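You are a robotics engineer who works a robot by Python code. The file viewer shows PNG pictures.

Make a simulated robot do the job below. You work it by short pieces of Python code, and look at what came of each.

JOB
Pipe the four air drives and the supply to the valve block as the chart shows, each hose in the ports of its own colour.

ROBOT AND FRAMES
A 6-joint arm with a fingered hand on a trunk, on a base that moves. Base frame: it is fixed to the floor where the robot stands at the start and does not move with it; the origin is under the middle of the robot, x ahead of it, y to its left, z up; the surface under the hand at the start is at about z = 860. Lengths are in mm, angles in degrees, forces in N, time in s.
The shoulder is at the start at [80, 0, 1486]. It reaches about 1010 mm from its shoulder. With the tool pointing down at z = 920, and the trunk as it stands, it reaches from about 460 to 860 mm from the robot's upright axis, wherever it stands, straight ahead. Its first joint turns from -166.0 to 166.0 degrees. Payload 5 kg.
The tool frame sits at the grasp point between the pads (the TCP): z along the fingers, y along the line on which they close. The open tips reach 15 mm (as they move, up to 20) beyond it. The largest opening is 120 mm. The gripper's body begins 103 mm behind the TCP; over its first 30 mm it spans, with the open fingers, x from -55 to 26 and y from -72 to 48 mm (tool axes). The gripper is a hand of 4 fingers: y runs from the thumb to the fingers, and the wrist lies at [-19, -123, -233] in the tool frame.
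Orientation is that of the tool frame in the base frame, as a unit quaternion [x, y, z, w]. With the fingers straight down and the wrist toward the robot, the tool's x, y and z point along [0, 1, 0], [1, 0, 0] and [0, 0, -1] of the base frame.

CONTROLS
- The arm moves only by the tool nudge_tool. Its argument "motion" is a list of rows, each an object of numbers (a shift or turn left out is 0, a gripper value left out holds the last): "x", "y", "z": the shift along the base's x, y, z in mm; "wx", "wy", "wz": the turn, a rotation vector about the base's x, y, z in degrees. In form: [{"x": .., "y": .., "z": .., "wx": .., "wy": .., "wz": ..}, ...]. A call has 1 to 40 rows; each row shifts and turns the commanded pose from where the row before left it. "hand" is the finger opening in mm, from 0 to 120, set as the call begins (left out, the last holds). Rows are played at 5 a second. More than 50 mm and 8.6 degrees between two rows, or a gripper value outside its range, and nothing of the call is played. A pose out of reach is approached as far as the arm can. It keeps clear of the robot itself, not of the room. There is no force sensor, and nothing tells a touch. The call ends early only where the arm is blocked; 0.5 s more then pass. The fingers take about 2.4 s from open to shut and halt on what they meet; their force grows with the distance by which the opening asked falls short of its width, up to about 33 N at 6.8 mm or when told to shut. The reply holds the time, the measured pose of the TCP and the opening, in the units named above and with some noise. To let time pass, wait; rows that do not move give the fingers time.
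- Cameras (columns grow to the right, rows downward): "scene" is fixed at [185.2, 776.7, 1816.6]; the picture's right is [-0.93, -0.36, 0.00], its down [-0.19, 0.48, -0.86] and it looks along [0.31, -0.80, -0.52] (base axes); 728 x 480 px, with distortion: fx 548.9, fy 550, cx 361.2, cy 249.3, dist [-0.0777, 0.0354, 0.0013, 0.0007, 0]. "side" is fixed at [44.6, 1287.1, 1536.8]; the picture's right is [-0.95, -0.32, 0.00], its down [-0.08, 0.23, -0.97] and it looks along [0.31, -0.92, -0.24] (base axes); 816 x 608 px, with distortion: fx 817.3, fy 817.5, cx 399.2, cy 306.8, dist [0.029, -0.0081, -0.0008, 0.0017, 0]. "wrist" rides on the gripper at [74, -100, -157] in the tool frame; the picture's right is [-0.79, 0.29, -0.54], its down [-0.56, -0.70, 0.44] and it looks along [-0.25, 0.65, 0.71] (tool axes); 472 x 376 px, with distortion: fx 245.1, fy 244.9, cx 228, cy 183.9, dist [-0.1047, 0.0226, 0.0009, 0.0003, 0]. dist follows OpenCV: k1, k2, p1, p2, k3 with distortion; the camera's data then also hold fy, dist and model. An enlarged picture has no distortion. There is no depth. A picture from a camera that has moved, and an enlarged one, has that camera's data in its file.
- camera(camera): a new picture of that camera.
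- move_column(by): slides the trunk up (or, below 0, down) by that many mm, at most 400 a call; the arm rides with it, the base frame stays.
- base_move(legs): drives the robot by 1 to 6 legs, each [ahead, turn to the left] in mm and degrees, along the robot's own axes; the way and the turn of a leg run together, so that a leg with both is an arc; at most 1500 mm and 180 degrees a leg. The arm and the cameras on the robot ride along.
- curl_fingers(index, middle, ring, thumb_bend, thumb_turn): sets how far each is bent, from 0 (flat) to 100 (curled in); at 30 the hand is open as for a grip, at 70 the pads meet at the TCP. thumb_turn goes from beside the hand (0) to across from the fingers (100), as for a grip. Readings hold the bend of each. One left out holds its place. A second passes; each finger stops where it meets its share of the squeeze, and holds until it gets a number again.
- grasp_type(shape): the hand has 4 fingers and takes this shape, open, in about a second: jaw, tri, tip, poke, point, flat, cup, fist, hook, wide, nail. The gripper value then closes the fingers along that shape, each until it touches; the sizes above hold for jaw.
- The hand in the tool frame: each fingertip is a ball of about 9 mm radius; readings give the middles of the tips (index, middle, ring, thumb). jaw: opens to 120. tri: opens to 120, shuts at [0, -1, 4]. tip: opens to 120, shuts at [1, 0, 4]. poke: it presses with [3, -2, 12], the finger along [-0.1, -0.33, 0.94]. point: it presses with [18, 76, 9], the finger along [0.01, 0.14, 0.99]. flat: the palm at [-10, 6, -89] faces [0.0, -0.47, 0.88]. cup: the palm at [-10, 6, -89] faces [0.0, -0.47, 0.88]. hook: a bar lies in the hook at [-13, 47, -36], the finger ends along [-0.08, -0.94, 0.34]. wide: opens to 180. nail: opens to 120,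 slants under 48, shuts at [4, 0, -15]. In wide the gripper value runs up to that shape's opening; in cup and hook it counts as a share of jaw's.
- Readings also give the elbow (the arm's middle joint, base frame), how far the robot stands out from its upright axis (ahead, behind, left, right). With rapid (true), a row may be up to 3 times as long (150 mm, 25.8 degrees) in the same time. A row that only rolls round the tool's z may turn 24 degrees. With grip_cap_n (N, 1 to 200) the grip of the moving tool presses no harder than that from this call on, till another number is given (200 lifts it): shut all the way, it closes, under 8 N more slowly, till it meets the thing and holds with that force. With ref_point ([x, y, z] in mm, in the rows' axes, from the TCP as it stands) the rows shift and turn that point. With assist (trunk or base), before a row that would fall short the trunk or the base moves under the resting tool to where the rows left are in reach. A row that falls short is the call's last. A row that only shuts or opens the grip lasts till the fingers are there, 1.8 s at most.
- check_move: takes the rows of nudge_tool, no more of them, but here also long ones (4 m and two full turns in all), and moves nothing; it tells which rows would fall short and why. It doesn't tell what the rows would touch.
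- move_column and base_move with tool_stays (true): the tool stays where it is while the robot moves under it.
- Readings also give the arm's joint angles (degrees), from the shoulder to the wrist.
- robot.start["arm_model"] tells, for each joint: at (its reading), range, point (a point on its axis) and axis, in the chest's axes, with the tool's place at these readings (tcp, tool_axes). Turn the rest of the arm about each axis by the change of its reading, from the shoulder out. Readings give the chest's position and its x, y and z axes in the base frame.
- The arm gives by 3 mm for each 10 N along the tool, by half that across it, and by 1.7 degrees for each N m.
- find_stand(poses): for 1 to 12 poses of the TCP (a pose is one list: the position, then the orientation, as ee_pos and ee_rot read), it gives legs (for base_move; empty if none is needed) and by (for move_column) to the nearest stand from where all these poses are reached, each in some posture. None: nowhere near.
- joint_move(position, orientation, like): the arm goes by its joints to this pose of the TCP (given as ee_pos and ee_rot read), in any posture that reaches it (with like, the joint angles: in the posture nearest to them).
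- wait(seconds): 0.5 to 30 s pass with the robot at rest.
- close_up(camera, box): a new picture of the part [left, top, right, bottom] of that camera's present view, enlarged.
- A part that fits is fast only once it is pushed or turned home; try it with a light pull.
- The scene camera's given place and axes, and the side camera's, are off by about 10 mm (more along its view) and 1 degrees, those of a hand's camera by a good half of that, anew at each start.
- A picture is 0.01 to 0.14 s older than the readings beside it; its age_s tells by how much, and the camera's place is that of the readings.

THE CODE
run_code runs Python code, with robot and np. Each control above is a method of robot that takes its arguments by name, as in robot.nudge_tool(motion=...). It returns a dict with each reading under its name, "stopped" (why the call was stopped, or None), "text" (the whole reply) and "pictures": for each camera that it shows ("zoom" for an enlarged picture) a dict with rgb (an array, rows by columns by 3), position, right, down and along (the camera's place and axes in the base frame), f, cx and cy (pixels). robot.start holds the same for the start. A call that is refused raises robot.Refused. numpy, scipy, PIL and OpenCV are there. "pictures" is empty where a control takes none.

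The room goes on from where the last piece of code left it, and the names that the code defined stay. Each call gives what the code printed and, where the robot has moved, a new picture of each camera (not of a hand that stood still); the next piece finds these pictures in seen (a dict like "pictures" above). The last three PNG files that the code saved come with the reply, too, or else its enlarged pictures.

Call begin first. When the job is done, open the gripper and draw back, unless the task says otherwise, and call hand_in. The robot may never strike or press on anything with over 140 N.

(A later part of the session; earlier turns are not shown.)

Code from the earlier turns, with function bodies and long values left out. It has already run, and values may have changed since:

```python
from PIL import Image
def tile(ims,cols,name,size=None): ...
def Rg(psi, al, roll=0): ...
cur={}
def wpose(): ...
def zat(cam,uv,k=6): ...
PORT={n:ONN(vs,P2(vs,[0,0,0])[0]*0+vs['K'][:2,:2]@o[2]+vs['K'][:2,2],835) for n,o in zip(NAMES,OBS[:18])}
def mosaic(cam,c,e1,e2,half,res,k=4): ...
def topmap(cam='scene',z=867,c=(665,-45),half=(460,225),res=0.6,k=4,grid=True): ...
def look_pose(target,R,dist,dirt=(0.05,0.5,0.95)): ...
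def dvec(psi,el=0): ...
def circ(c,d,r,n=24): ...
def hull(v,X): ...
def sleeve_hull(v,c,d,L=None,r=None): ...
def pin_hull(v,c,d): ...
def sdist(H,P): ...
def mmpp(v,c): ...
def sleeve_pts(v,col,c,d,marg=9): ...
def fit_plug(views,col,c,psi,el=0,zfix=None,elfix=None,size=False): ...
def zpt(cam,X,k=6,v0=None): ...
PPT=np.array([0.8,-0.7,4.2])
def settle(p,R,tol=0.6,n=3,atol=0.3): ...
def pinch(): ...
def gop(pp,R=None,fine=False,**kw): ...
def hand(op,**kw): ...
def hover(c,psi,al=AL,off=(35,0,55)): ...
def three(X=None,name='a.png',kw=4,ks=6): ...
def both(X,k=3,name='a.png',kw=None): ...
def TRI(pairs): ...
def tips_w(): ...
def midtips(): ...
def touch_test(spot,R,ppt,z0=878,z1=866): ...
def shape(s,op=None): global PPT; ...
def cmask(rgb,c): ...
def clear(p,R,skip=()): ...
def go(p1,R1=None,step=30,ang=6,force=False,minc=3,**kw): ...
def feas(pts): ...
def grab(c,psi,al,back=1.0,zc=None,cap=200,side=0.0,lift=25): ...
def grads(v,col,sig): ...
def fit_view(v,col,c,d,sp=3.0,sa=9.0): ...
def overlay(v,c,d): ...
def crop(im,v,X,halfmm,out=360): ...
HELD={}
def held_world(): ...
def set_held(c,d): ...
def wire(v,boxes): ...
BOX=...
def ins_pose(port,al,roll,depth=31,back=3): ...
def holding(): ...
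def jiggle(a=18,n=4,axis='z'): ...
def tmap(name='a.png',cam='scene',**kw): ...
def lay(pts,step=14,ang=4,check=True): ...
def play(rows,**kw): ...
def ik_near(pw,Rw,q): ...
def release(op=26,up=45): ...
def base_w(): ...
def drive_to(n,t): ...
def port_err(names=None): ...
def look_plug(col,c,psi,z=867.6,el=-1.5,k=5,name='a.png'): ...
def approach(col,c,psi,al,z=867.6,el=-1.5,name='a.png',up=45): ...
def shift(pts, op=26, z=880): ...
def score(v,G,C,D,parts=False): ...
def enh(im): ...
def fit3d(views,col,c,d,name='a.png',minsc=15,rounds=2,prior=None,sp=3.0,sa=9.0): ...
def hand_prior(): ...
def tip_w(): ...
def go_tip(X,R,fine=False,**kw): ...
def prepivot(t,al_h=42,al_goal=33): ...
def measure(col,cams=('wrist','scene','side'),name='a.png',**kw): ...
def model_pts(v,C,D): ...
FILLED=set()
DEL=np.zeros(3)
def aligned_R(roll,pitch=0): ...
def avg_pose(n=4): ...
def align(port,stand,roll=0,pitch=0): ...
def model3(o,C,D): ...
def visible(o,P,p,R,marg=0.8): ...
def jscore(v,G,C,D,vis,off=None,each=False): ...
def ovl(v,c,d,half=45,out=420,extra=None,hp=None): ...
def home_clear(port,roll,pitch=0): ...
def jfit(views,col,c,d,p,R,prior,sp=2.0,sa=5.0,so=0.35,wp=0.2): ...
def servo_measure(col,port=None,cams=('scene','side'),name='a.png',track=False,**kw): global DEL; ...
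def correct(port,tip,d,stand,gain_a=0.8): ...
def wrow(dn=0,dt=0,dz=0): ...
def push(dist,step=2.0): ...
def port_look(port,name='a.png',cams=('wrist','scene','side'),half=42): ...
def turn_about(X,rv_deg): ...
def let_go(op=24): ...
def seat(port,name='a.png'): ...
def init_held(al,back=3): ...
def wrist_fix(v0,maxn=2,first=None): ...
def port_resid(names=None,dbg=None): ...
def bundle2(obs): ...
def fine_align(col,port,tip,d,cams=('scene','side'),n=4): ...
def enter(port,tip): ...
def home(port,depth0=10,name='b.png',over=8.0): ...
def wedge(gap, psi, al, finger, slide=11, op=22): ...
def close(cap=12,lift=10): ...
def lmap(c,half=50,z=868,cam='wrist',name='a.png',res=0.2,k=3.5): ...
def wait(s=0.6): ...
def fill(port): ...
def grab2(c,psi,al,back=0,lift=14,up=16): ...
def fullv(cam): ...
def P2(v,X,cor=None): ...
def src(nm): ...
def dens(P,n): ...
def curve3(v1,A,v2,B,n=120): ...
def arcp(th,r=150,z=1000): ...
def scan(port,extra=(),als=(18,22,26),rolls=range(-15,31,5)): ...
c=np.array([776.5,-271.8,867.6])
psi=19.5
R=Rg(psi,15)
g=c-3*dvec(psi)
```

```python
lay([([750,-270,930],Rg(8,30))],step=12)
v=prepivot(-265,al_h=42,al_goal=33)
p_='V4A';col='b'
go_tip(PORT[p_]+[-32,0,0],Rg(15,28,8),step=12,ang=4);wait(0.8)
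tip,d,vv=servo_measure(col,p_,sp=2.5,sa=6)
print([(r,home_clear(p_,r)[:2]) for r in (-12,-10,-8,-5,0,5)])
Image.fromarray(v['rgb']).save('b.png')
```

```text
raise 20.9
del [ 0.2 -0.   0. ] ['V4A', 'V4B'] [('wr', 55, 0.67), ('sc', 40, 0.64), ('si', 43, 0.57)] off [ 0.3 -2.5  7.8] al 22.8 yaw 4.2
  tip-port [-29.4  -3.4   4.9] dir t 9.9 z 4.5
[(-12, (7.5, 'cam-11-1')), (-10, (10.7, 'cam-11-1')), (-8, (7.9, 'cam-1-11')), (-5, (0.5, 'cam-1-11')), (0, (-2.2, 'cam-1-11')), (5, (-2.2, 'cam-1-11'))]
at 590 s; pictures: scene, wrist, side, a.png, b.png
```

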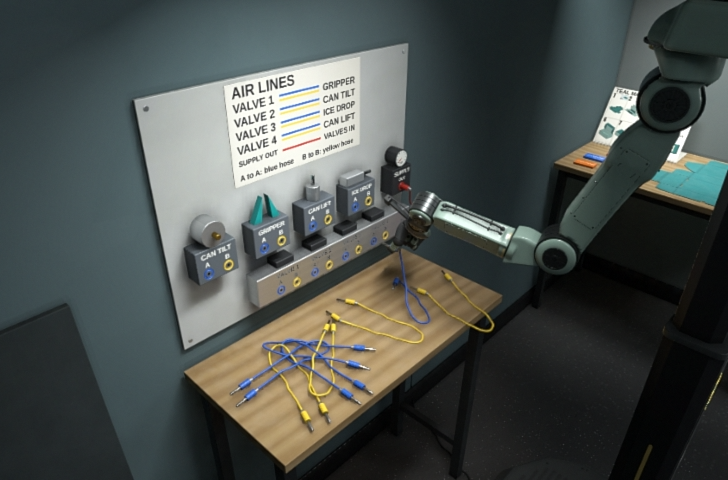

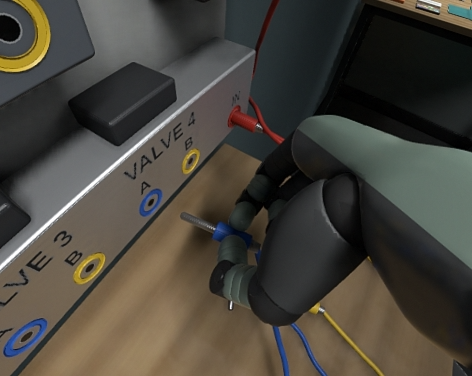

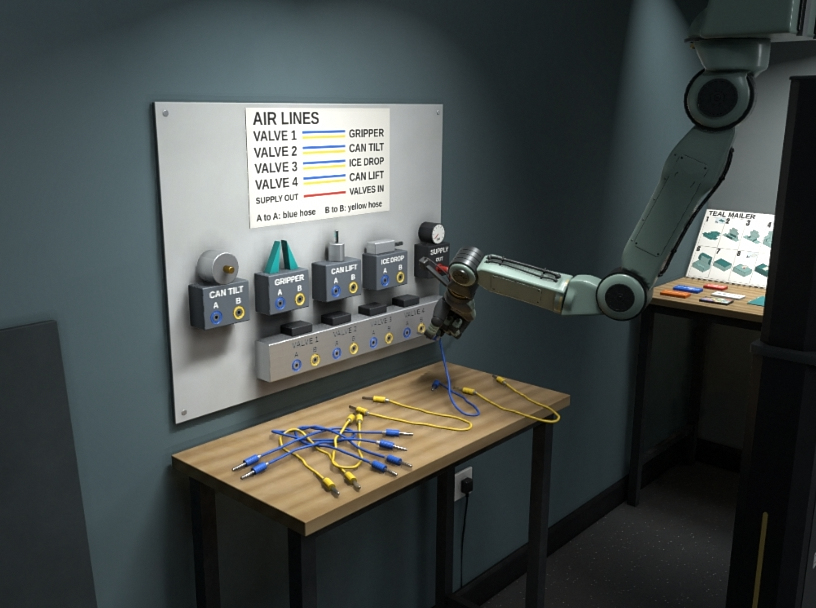

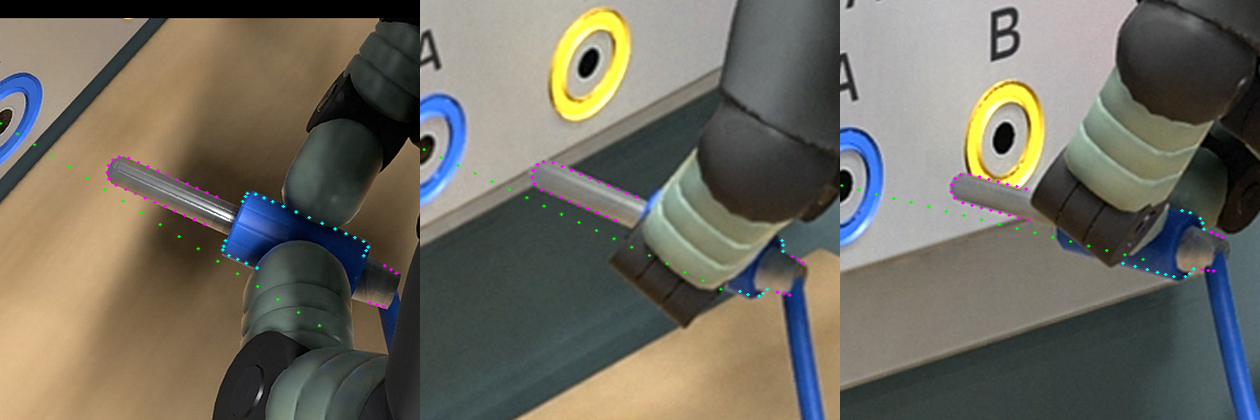

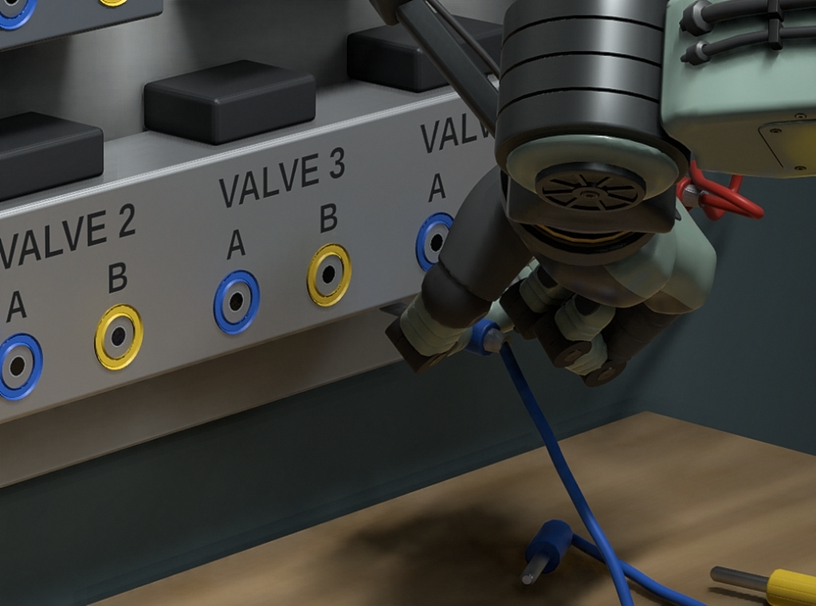

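```python
align(p_,14,-4)
tip,d,vv=servo_measure(col,p_,track=True,sa=2,sp=1.5)
tip,d,ok=fine_align(col,p_,tip,d);print(ok)
p,R=wpose();print([(dep,clear(p+DEL+[dep+(PORT[p_]-tip)[0],0,0],R)) for dep in (10,20,30)])
```

```text
del [ 0.8 -0.7  0.8] ['V4A', 'V3B'] [('wr', 55, 0.44), ('sc', 24, 0.45), ('si', 29, 0.42)] off [ 1.1 -1.7  7.5] al 23.2 yaw 4.6
  tip-port [-12.6  -0.9   0.7] dir t -0.1 z -0.0
del [ 0.1 -0.8  0.5] ['V4A', 'V4B'] [('wr', 56, 0.38), ('sc', 25, 0.32), ('si', 30, 0.43)] off [ 1.4 -2.7  7.8] al 23.7 yaw 2.1
  tip-port [-6.9  1.7 -0.4] dir t 2.3 z -0.8
del [ 0.8 -0.3  0.4] ['V4A', 'V4B'] [('wr', 55, 0.44), ('sc', 24, 0.35), ('si', 29, 0.46)] off [ 1.4 -2.4  8.9] al 23.4 yaw 1.4
  tip-port [-5.7  1.   0.3] dir t 1.5 z -0.2
del [-0.4 -0.5  0.2] ['V4A', 'V4B'] [('wr', 56, 0.41), ('sc', 24, 0.36), ('si', 27, 0.44)] off [ 1.4 -2.3  8. ] al 23.3 yaw 1.4
  tip-port [-4.7 -0.8 -0.3] dir t 0.9 z 0.1
True
[(10, (18.3, 'cam-1-11', 'ice')), (20, (8.3, 'cam-1-11', 'ice')), (30, (-1.2, 'cam-1-11', 'ice'))]
at 598 s; pictures: scene, wrist, side, a.png
```

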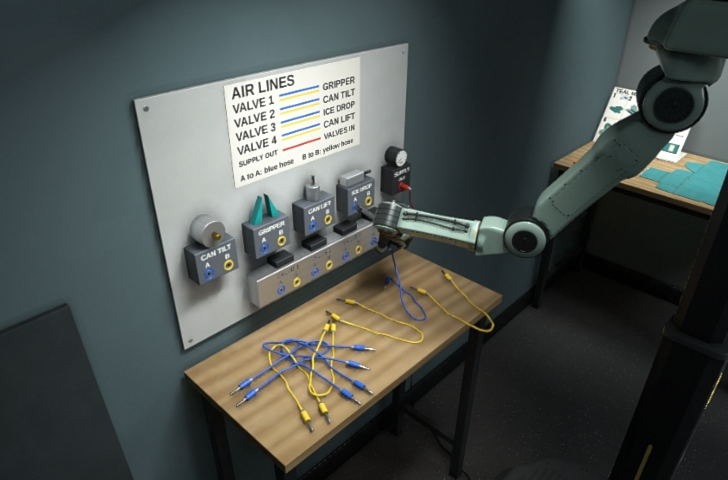

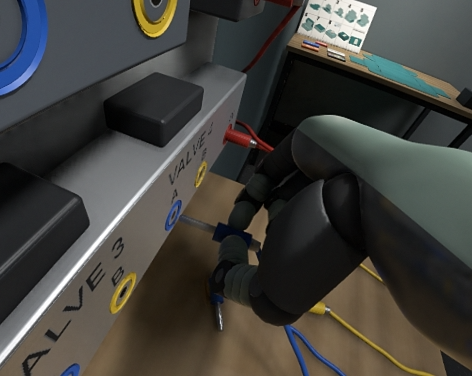

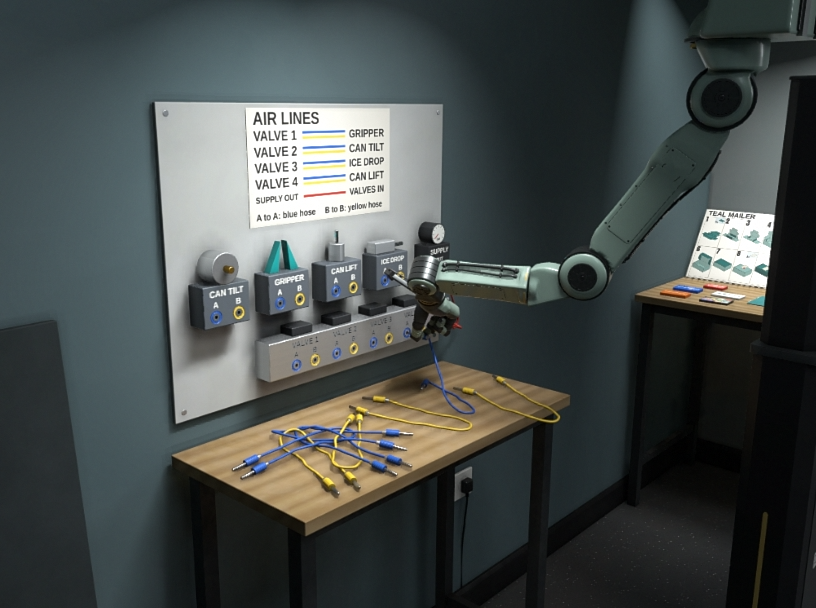

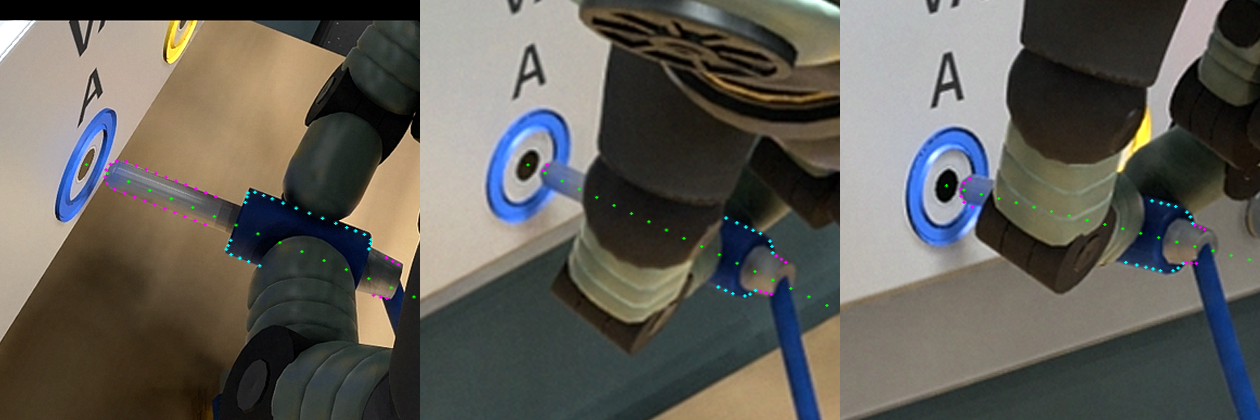

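```python
ok=enter(p_,tip);print(ok)
if ok:
    turn_about(PORT[p_]-DEL,[-5,0,0])
    p,R=wpose();print([(dep,clear(p+DEL+[dep,0,0],R)) for dep in (0,10,21)])
port_look(p_)
```

```text
home clearance (-2.1, 'cam-1-11', 'ice')
push 14.66102998342717 moved [13.8 -1.1  0.1] rot [0. 0. 0.] 4.0 [5.2, 10.2, -14.9] [4.4, -16.0, -16.2]
True
[(0, (23.4, 'cam-1-11', 'ice')), (10, (15.3, 'cam-1-11', 'ice')), (21, (9.1, 'cam-1-11', 'ice'))]
at 602 s; pictures: scene, wrist, side, a.png
```

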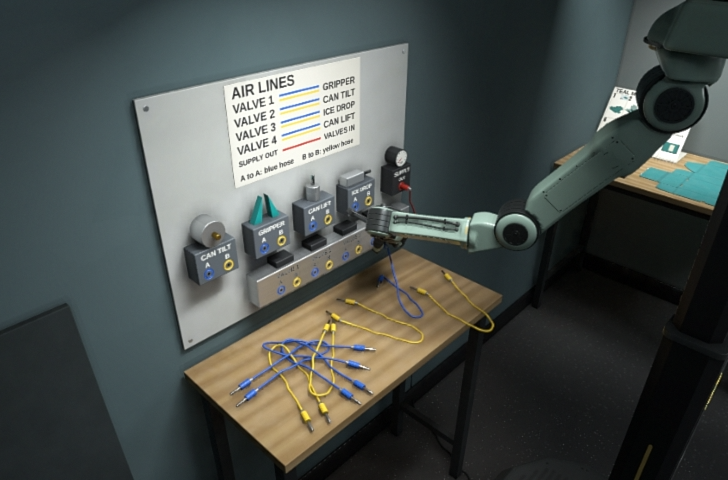

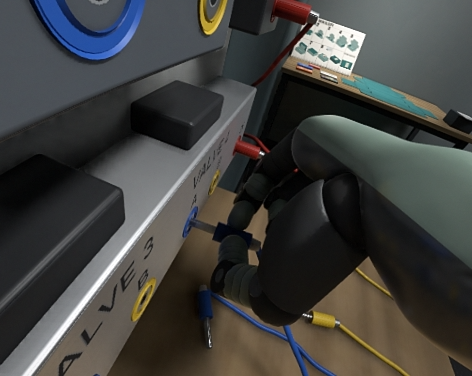

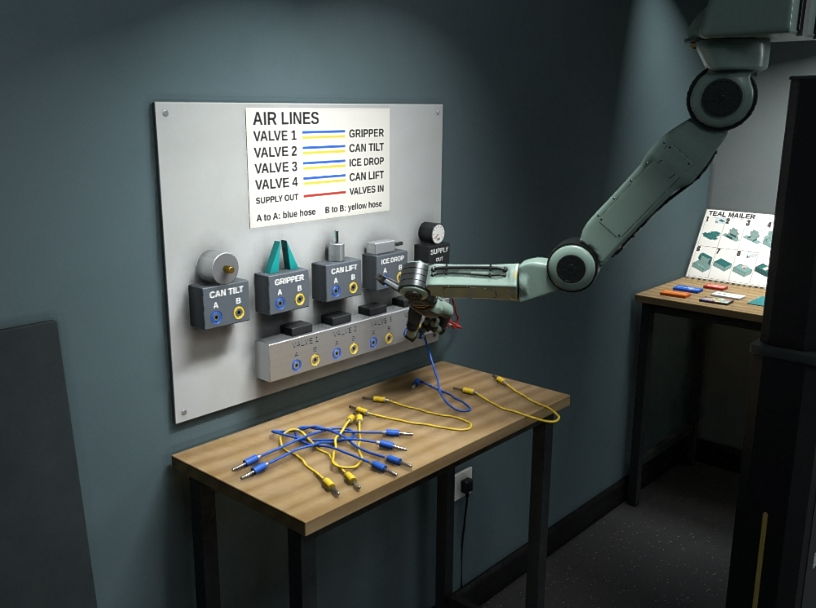

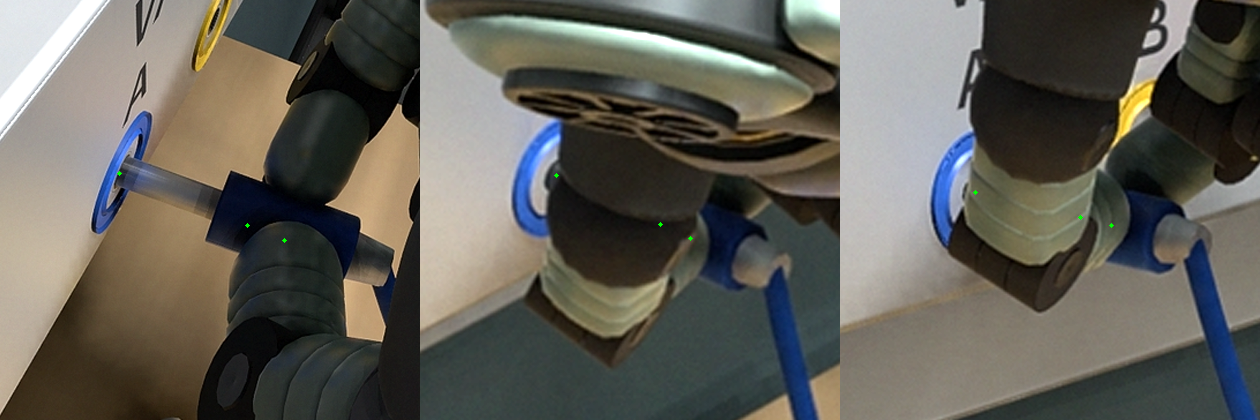

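```python
tot=home(p_)
port_look(p_)
```

```text
push 12 moved [9.4 2.7 1.5] rot [ 0.  -0.1  0.1] 2.5 [4.7, 10.0, -13.3] [1.5, -16.6, -15.9]
push 8 moved [ 7.7 -0.6 -1.1] rot [-0.   0.1 -0.1] 2.3 [4.7, 10.0, -13.3] [4.9, -16.5, -16.4]
push 4.0 moved [ 2.3 -0.3 -0.2] rot [0. 0. 0.] 2.5 [4.7, 10.0, -13.3] [4.9, -16.5, -16.4]
push 4.0 moved [4.3 0.  1.5] rot [-0.   0.1 -0.1] 2.1 [4.7, 10.0, -13.3] [4.0, -16.2, -16.0]
travel 23.7 lag 4.3
push -7.815607050739459 moved [-1.   0.2  0. ] rot [ 0.1 -0.2  0.2] 1.2 [4.7, 10.0, -13.3] [5.3, -16.2, -16.4]
push 2.0 moved [0.1 0.  0. ] rot [0. 0. 0.] 1.2 [4.7, 10.0, -13.3] [5.3, -16.2, -16.4]
at 611 s; pictures: scene, wrist, side, b.png, a.png
```

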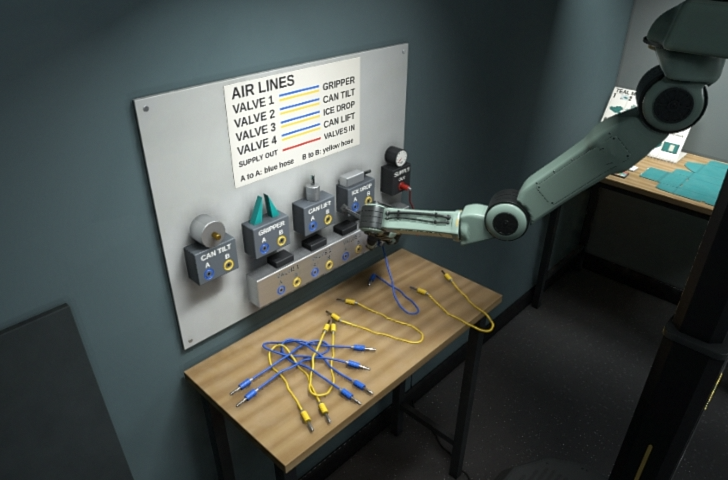

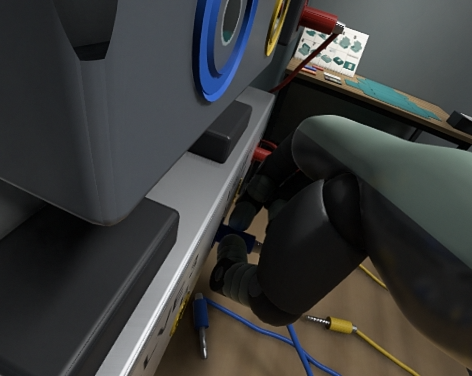

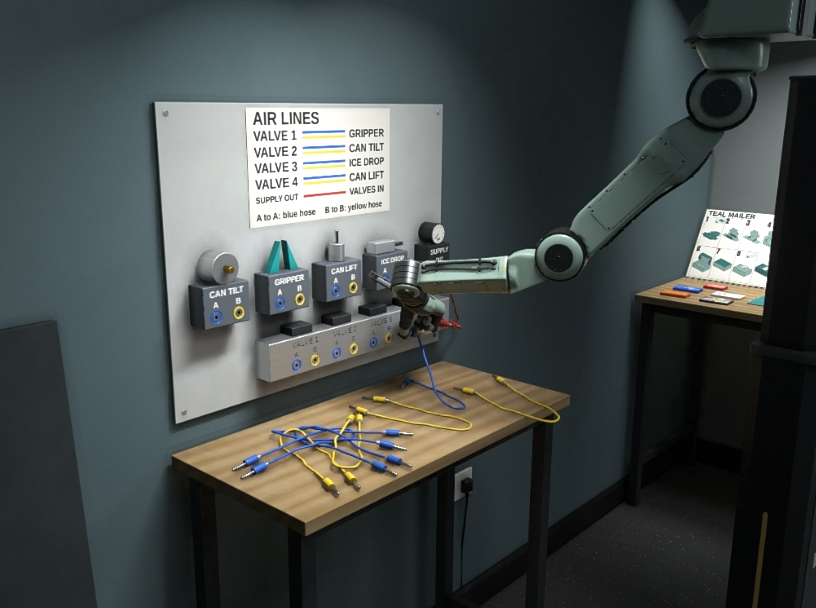

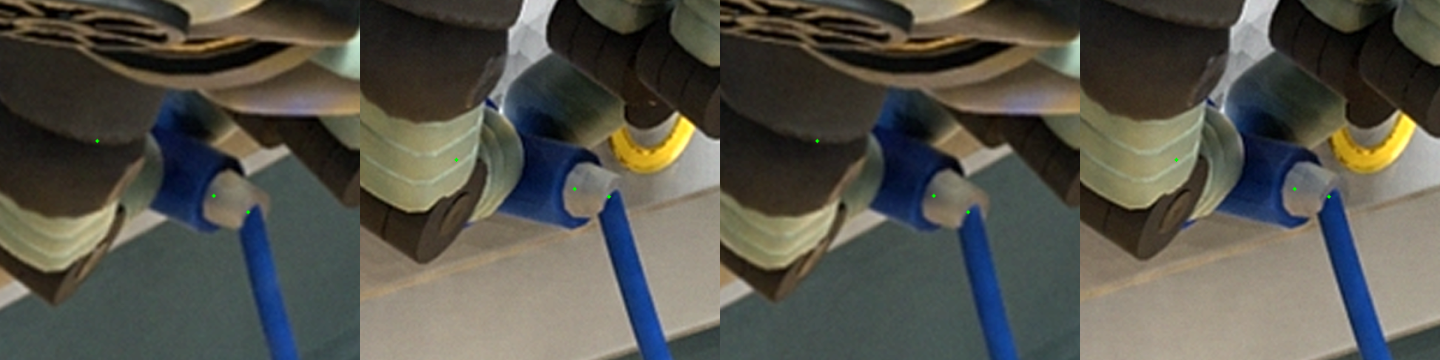

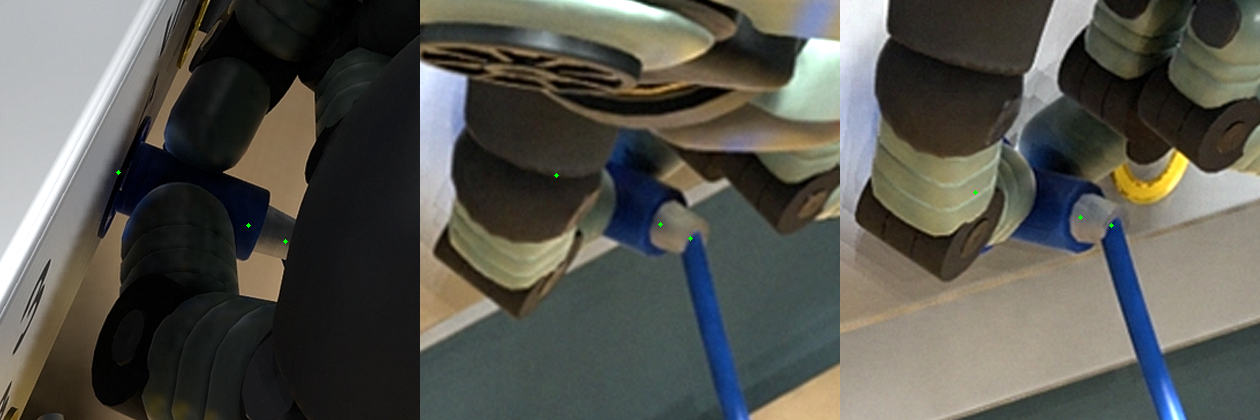

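```python
let_go();fill(p_)
lay([(pinch()+[-50,10,20],Rg(25,30))],step=15);wait(0.5)
ims=port_look('V4A',None,half=32)+port_look('IN',None,half=32);tile(ims,3,'a.png')
```

```text
opening 24.3 [3.9, 22.1, -13.7] [2.9, -21.9, -16.9]
at 618 s; pictures: scene, wrist, side, a.png
```

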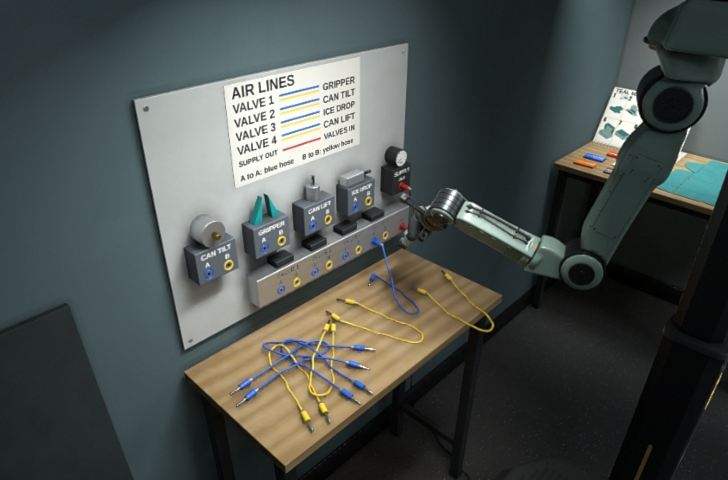

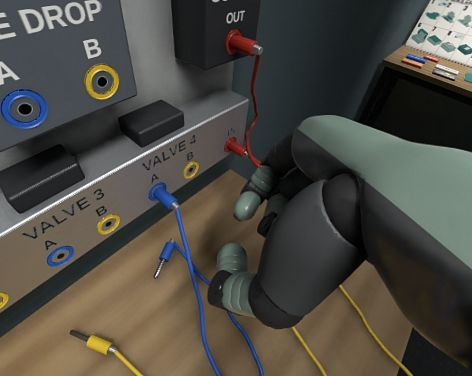

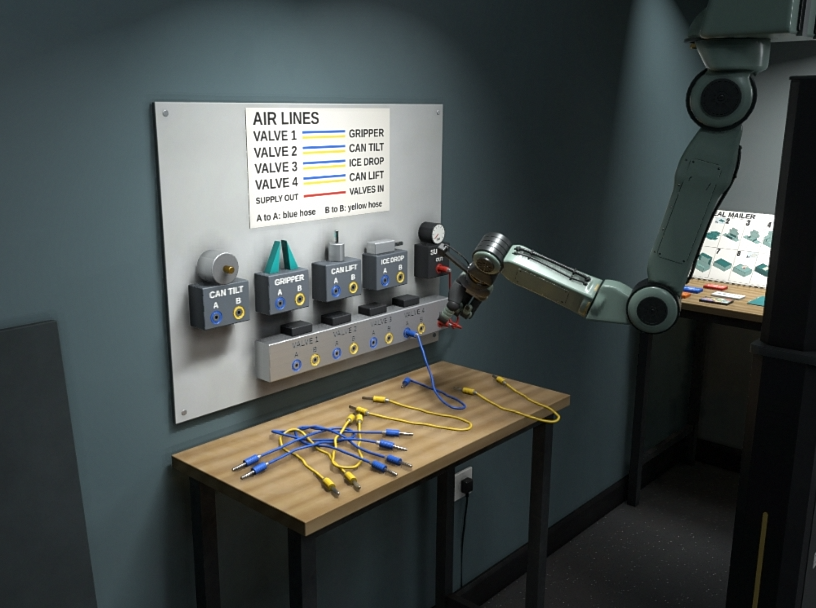

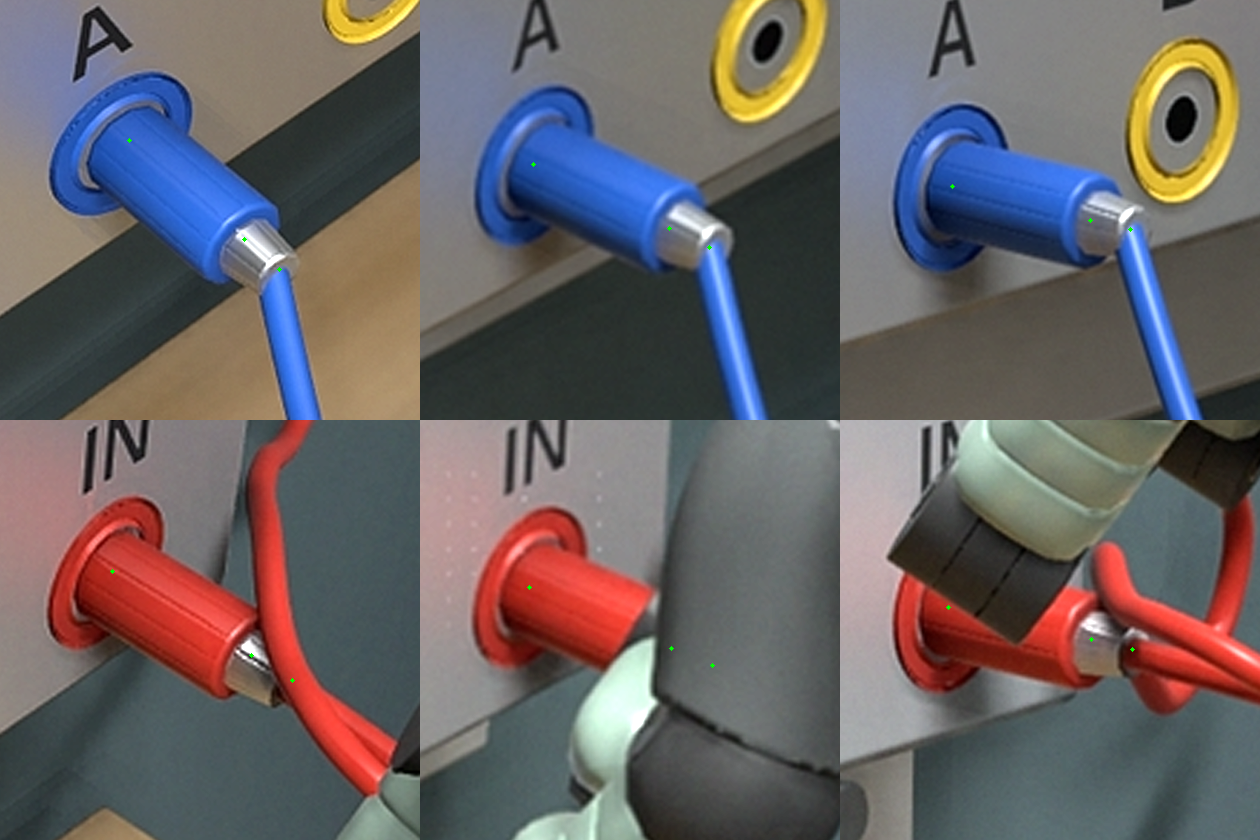

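```python
lay([([600,-330,1030],Rg(60,18))],step=25,ang=6);wait(0.5)
tmap(c=(650,-260),half=(260,260),res=0.55)
```

```text
at 621 s; pictures: scene, wrist, side, a.png
```

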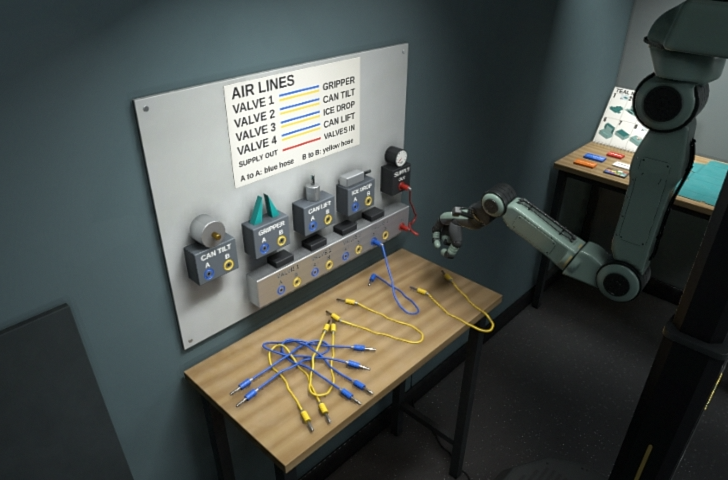

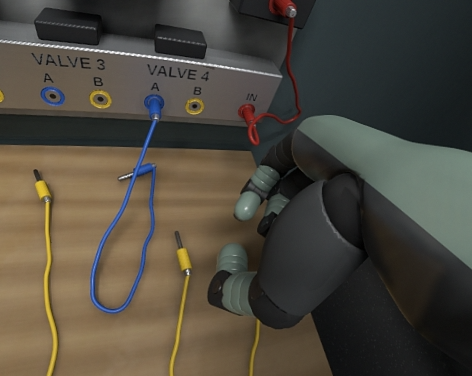

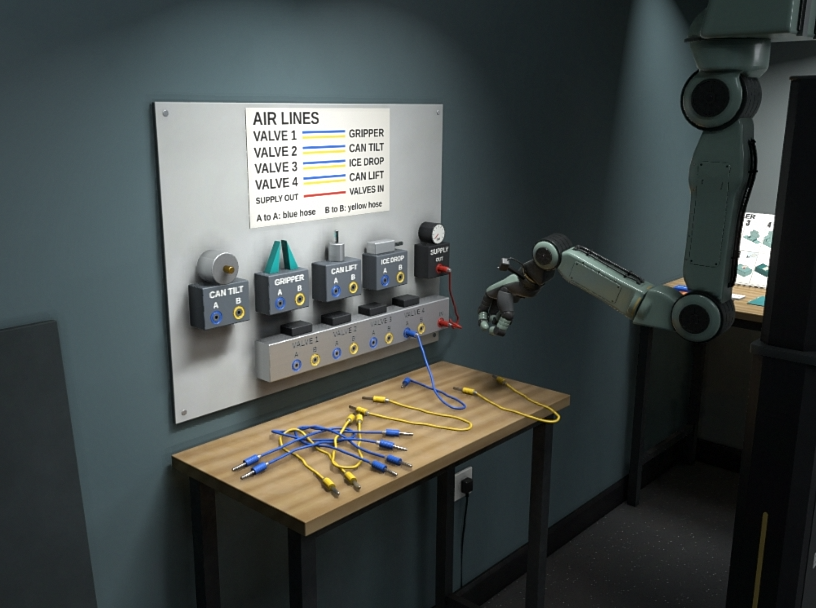

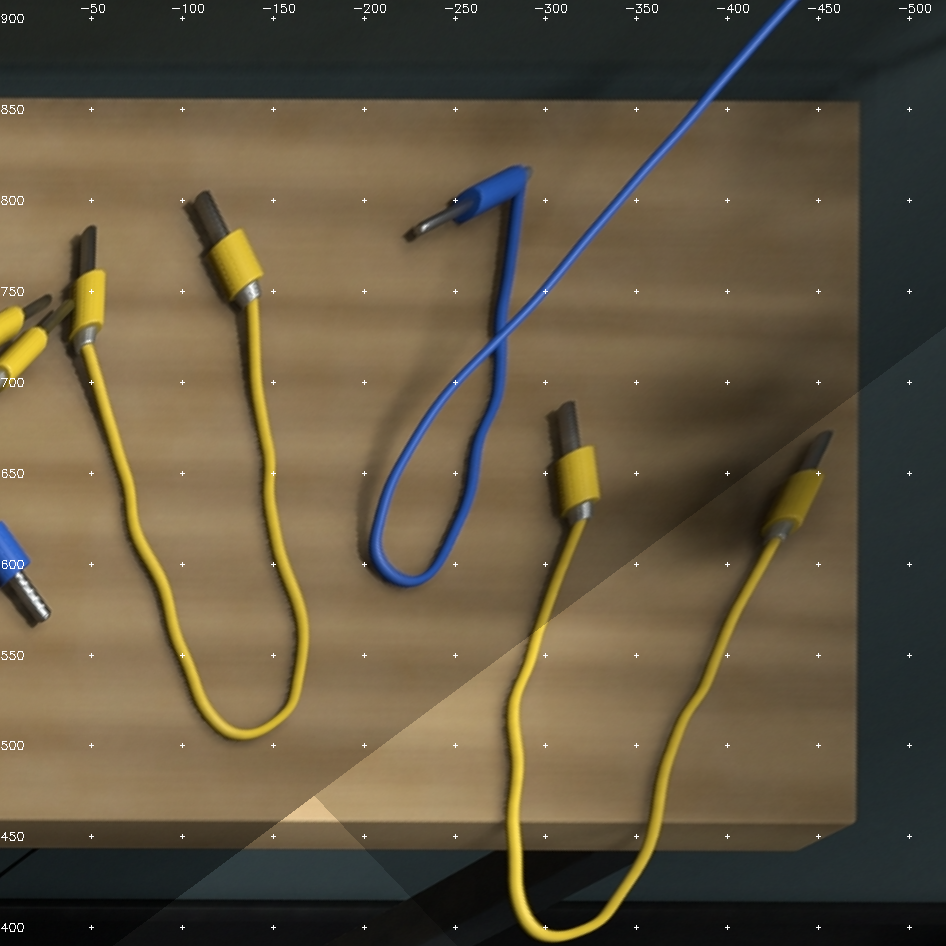

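```python
lay([([610,-322,950],Rg(12,20))],step=25,ang=6)
c,psi=approach('y',[648,-318],8,20)
R=Rg(psi,20);g=c-3*dvec(psi);g[2]=870;print(clear(g-R@PPT,R))
feas([([630,-330,1000],Rg(30,30)),([620,-360,1200],Rg(50,60)),([630,-390,1430],Rg(50,100)),([670,-420,1420],Rg(50,100)),([600,-340,1300],Rg(45,75)),([560,-270,1130],Rg(30,45)),([640,-280,1000],Rg(15,30))])
```

```text
plug [ 644.2 -315.8  867.6    6.6   -1.5] err 0.2
(12.8, 'rPIP', 'table')
[ 630 -330 1000] margin 13 jump 6 [-13.  -5.   0. 108. -30. -66.  87.] (71.5, 'rPIP', 'table')
[ 620 -360 1200] margin 7 jump 9 [ 14. -10.   0. 131.  25. -59.  48.] (122.4, 'iPIP', 'plugsup')
[ 630 -390 1430] margin 9 jump 4 [ 21.  -0.   0. 138.  47. -49.  66.] (154.3, 'rPIP', 'plugsup')
[ 670 -420 1420] margin 13 jump 4 [ 23.   5.   0. 129.  52. -48.  62.] (156.9, 'iPIP', 'panel')
[ 600 -340 1300] margin 5 jump 7 [ 10. -12.   0. 142.  21. -54.  65.] (166.6, 'rPIP', 'sup')
[ 560 -270 1130] margin 1 jump 10 [-27. -15.   0. 132. -37. -74.  99.] (196.4, 'iPIP', 'sup')
[ 640 -280 1000] margin 6 jump 6 [-25.   2.   0.  99. -42. -82. 109.] (134.4, 'rPIP', 'table')
at 625 s; pictures: scene, wrist, side, a.png
```

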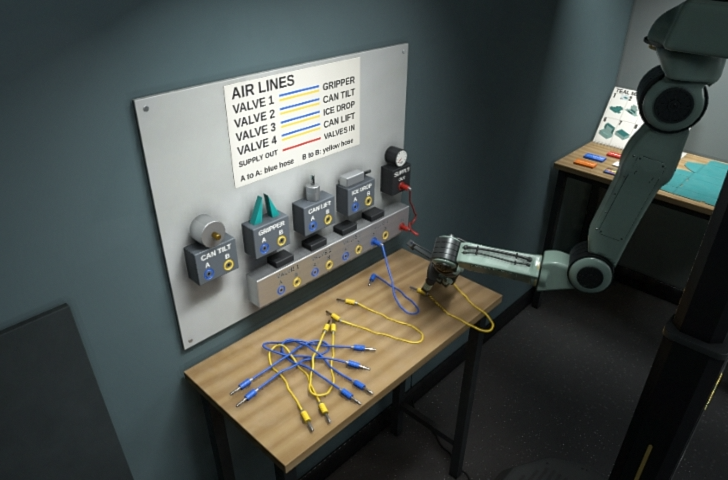

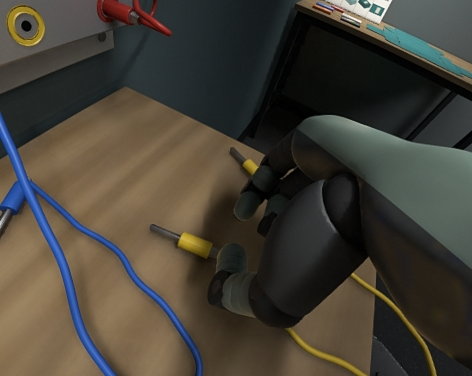

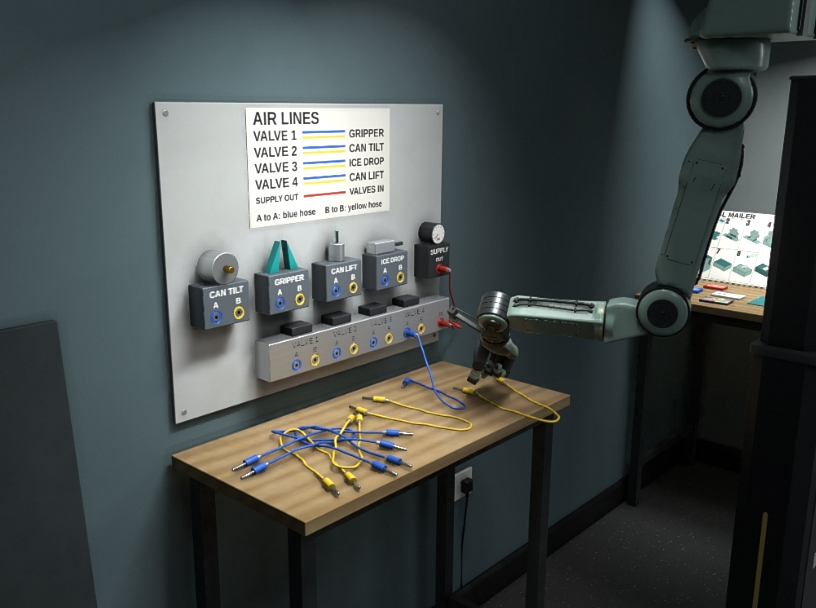

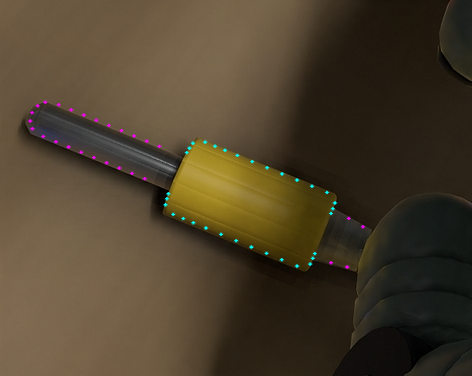

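```python
grab(c,psi,20,back=3,lift=24);init_held(19)
W_=[([615,-305,970],Rg(35,22)),([570,-295,1040],Rg(55,28)),([570,-295,1130],Rg(60,40))]
feas(W_)
lay(W_,step=12);wait(0.5);print(cur['opening'])
both([580,-370,950],2.6)
```

```text
down [0.  2.7 0. ]
closed 7.6 [4.9, 11.1, -14.6] [3.5, -16.4, -16.9]
lifted 7.6 [4.9, 11.1, -14.6] [3.5, -16.4, -16.9]
[ 615 -305  970] margin 14 jump 8 [-17.  -4.   0. 104. -31. -70.  82.] (51.9, 'rPIP', 'table')
[ 570 -295 1040] margin 4 jump 8 [ -8. -14.   0. 123.  -9. -65.  53.] (127.3, 'rPIP', 'table')
[ 570 -295 1130] margin 4 jump 5 [  1. -13.   0. 133.  10. -68.  43.] (166.8, 'iPIP', 'plugsup')
7.1
at 640 s; pictures: scene, wrist, side, a.png
```

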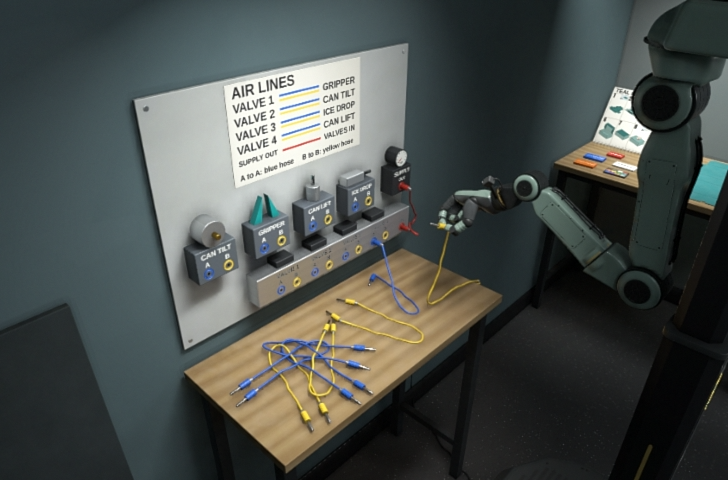

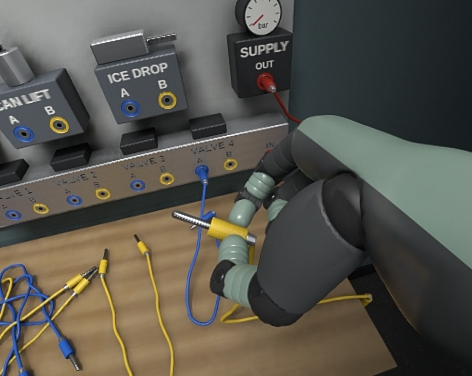

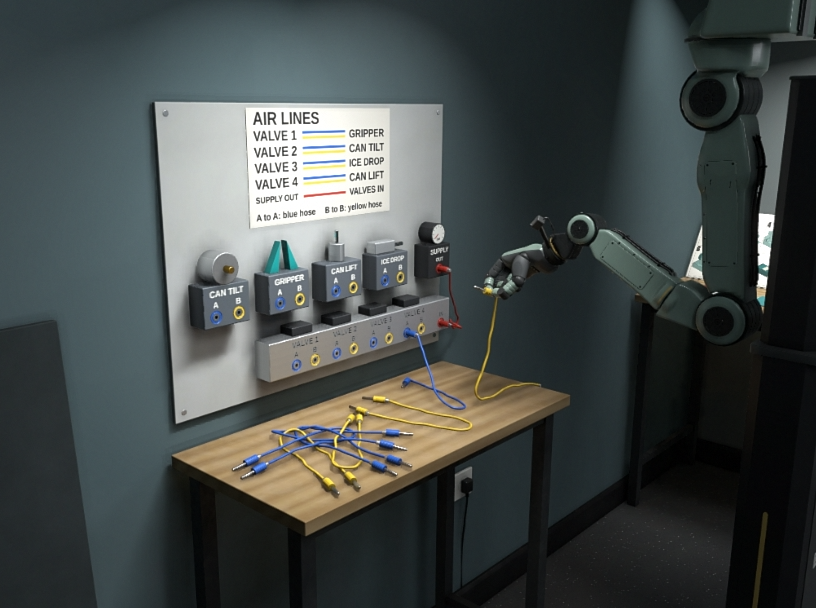

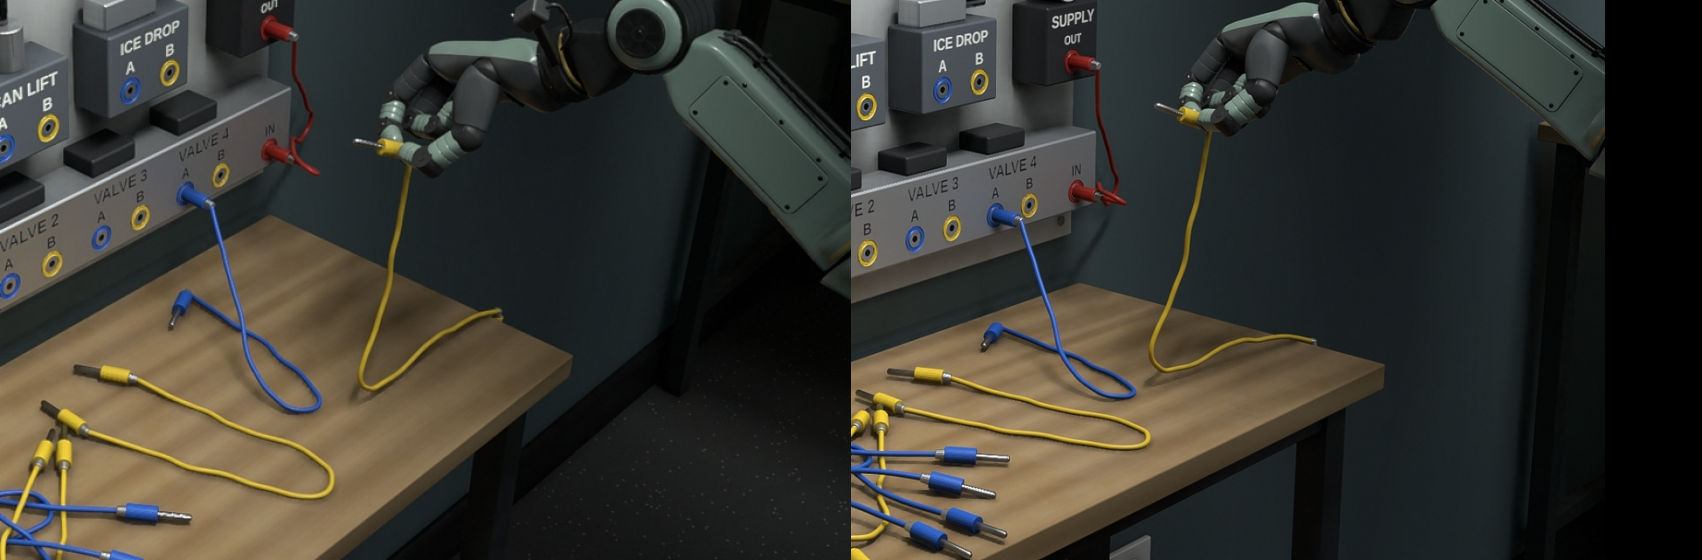

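```python
W_=[([585,-370,1220],Rg(55,60)),([595,-450,1320],Rg(50,85)),([600,-490,1400],Rg(50,100)),([600,-490,1455],Rg(50,105))]
feas(W_)
lay(W_,step=12);wait(1.0);print(cur['opening'])
both([600,-470,1000],2.2)
```

```text
[ 585 -370 1220] margin 5 jump 7 [ 22. -11.   0. 136.  36. -68.  40.] (164.3, 'iPIP', 'plugsup')
[ 595 -450 1320] margin 8 jump 6 [ 36.  -6.   0. 133.  60. -61.  43.] (187.4, 'iPIP', 'sup')
[ 600 -490 1400] margin 14 jump 3 [ 40.   0.   0. 131.  70. -57.  51.] (210.4, 'rPIP', 'sup')
[ 600 -490 1455] margin 13 jump 5 [ 39.   4.   0. 134.  67. -56.  60.] (235.0, 'rPIP', 'panel')
7.6
at 652 s; pictures: scene, wrist, side, a.png
```

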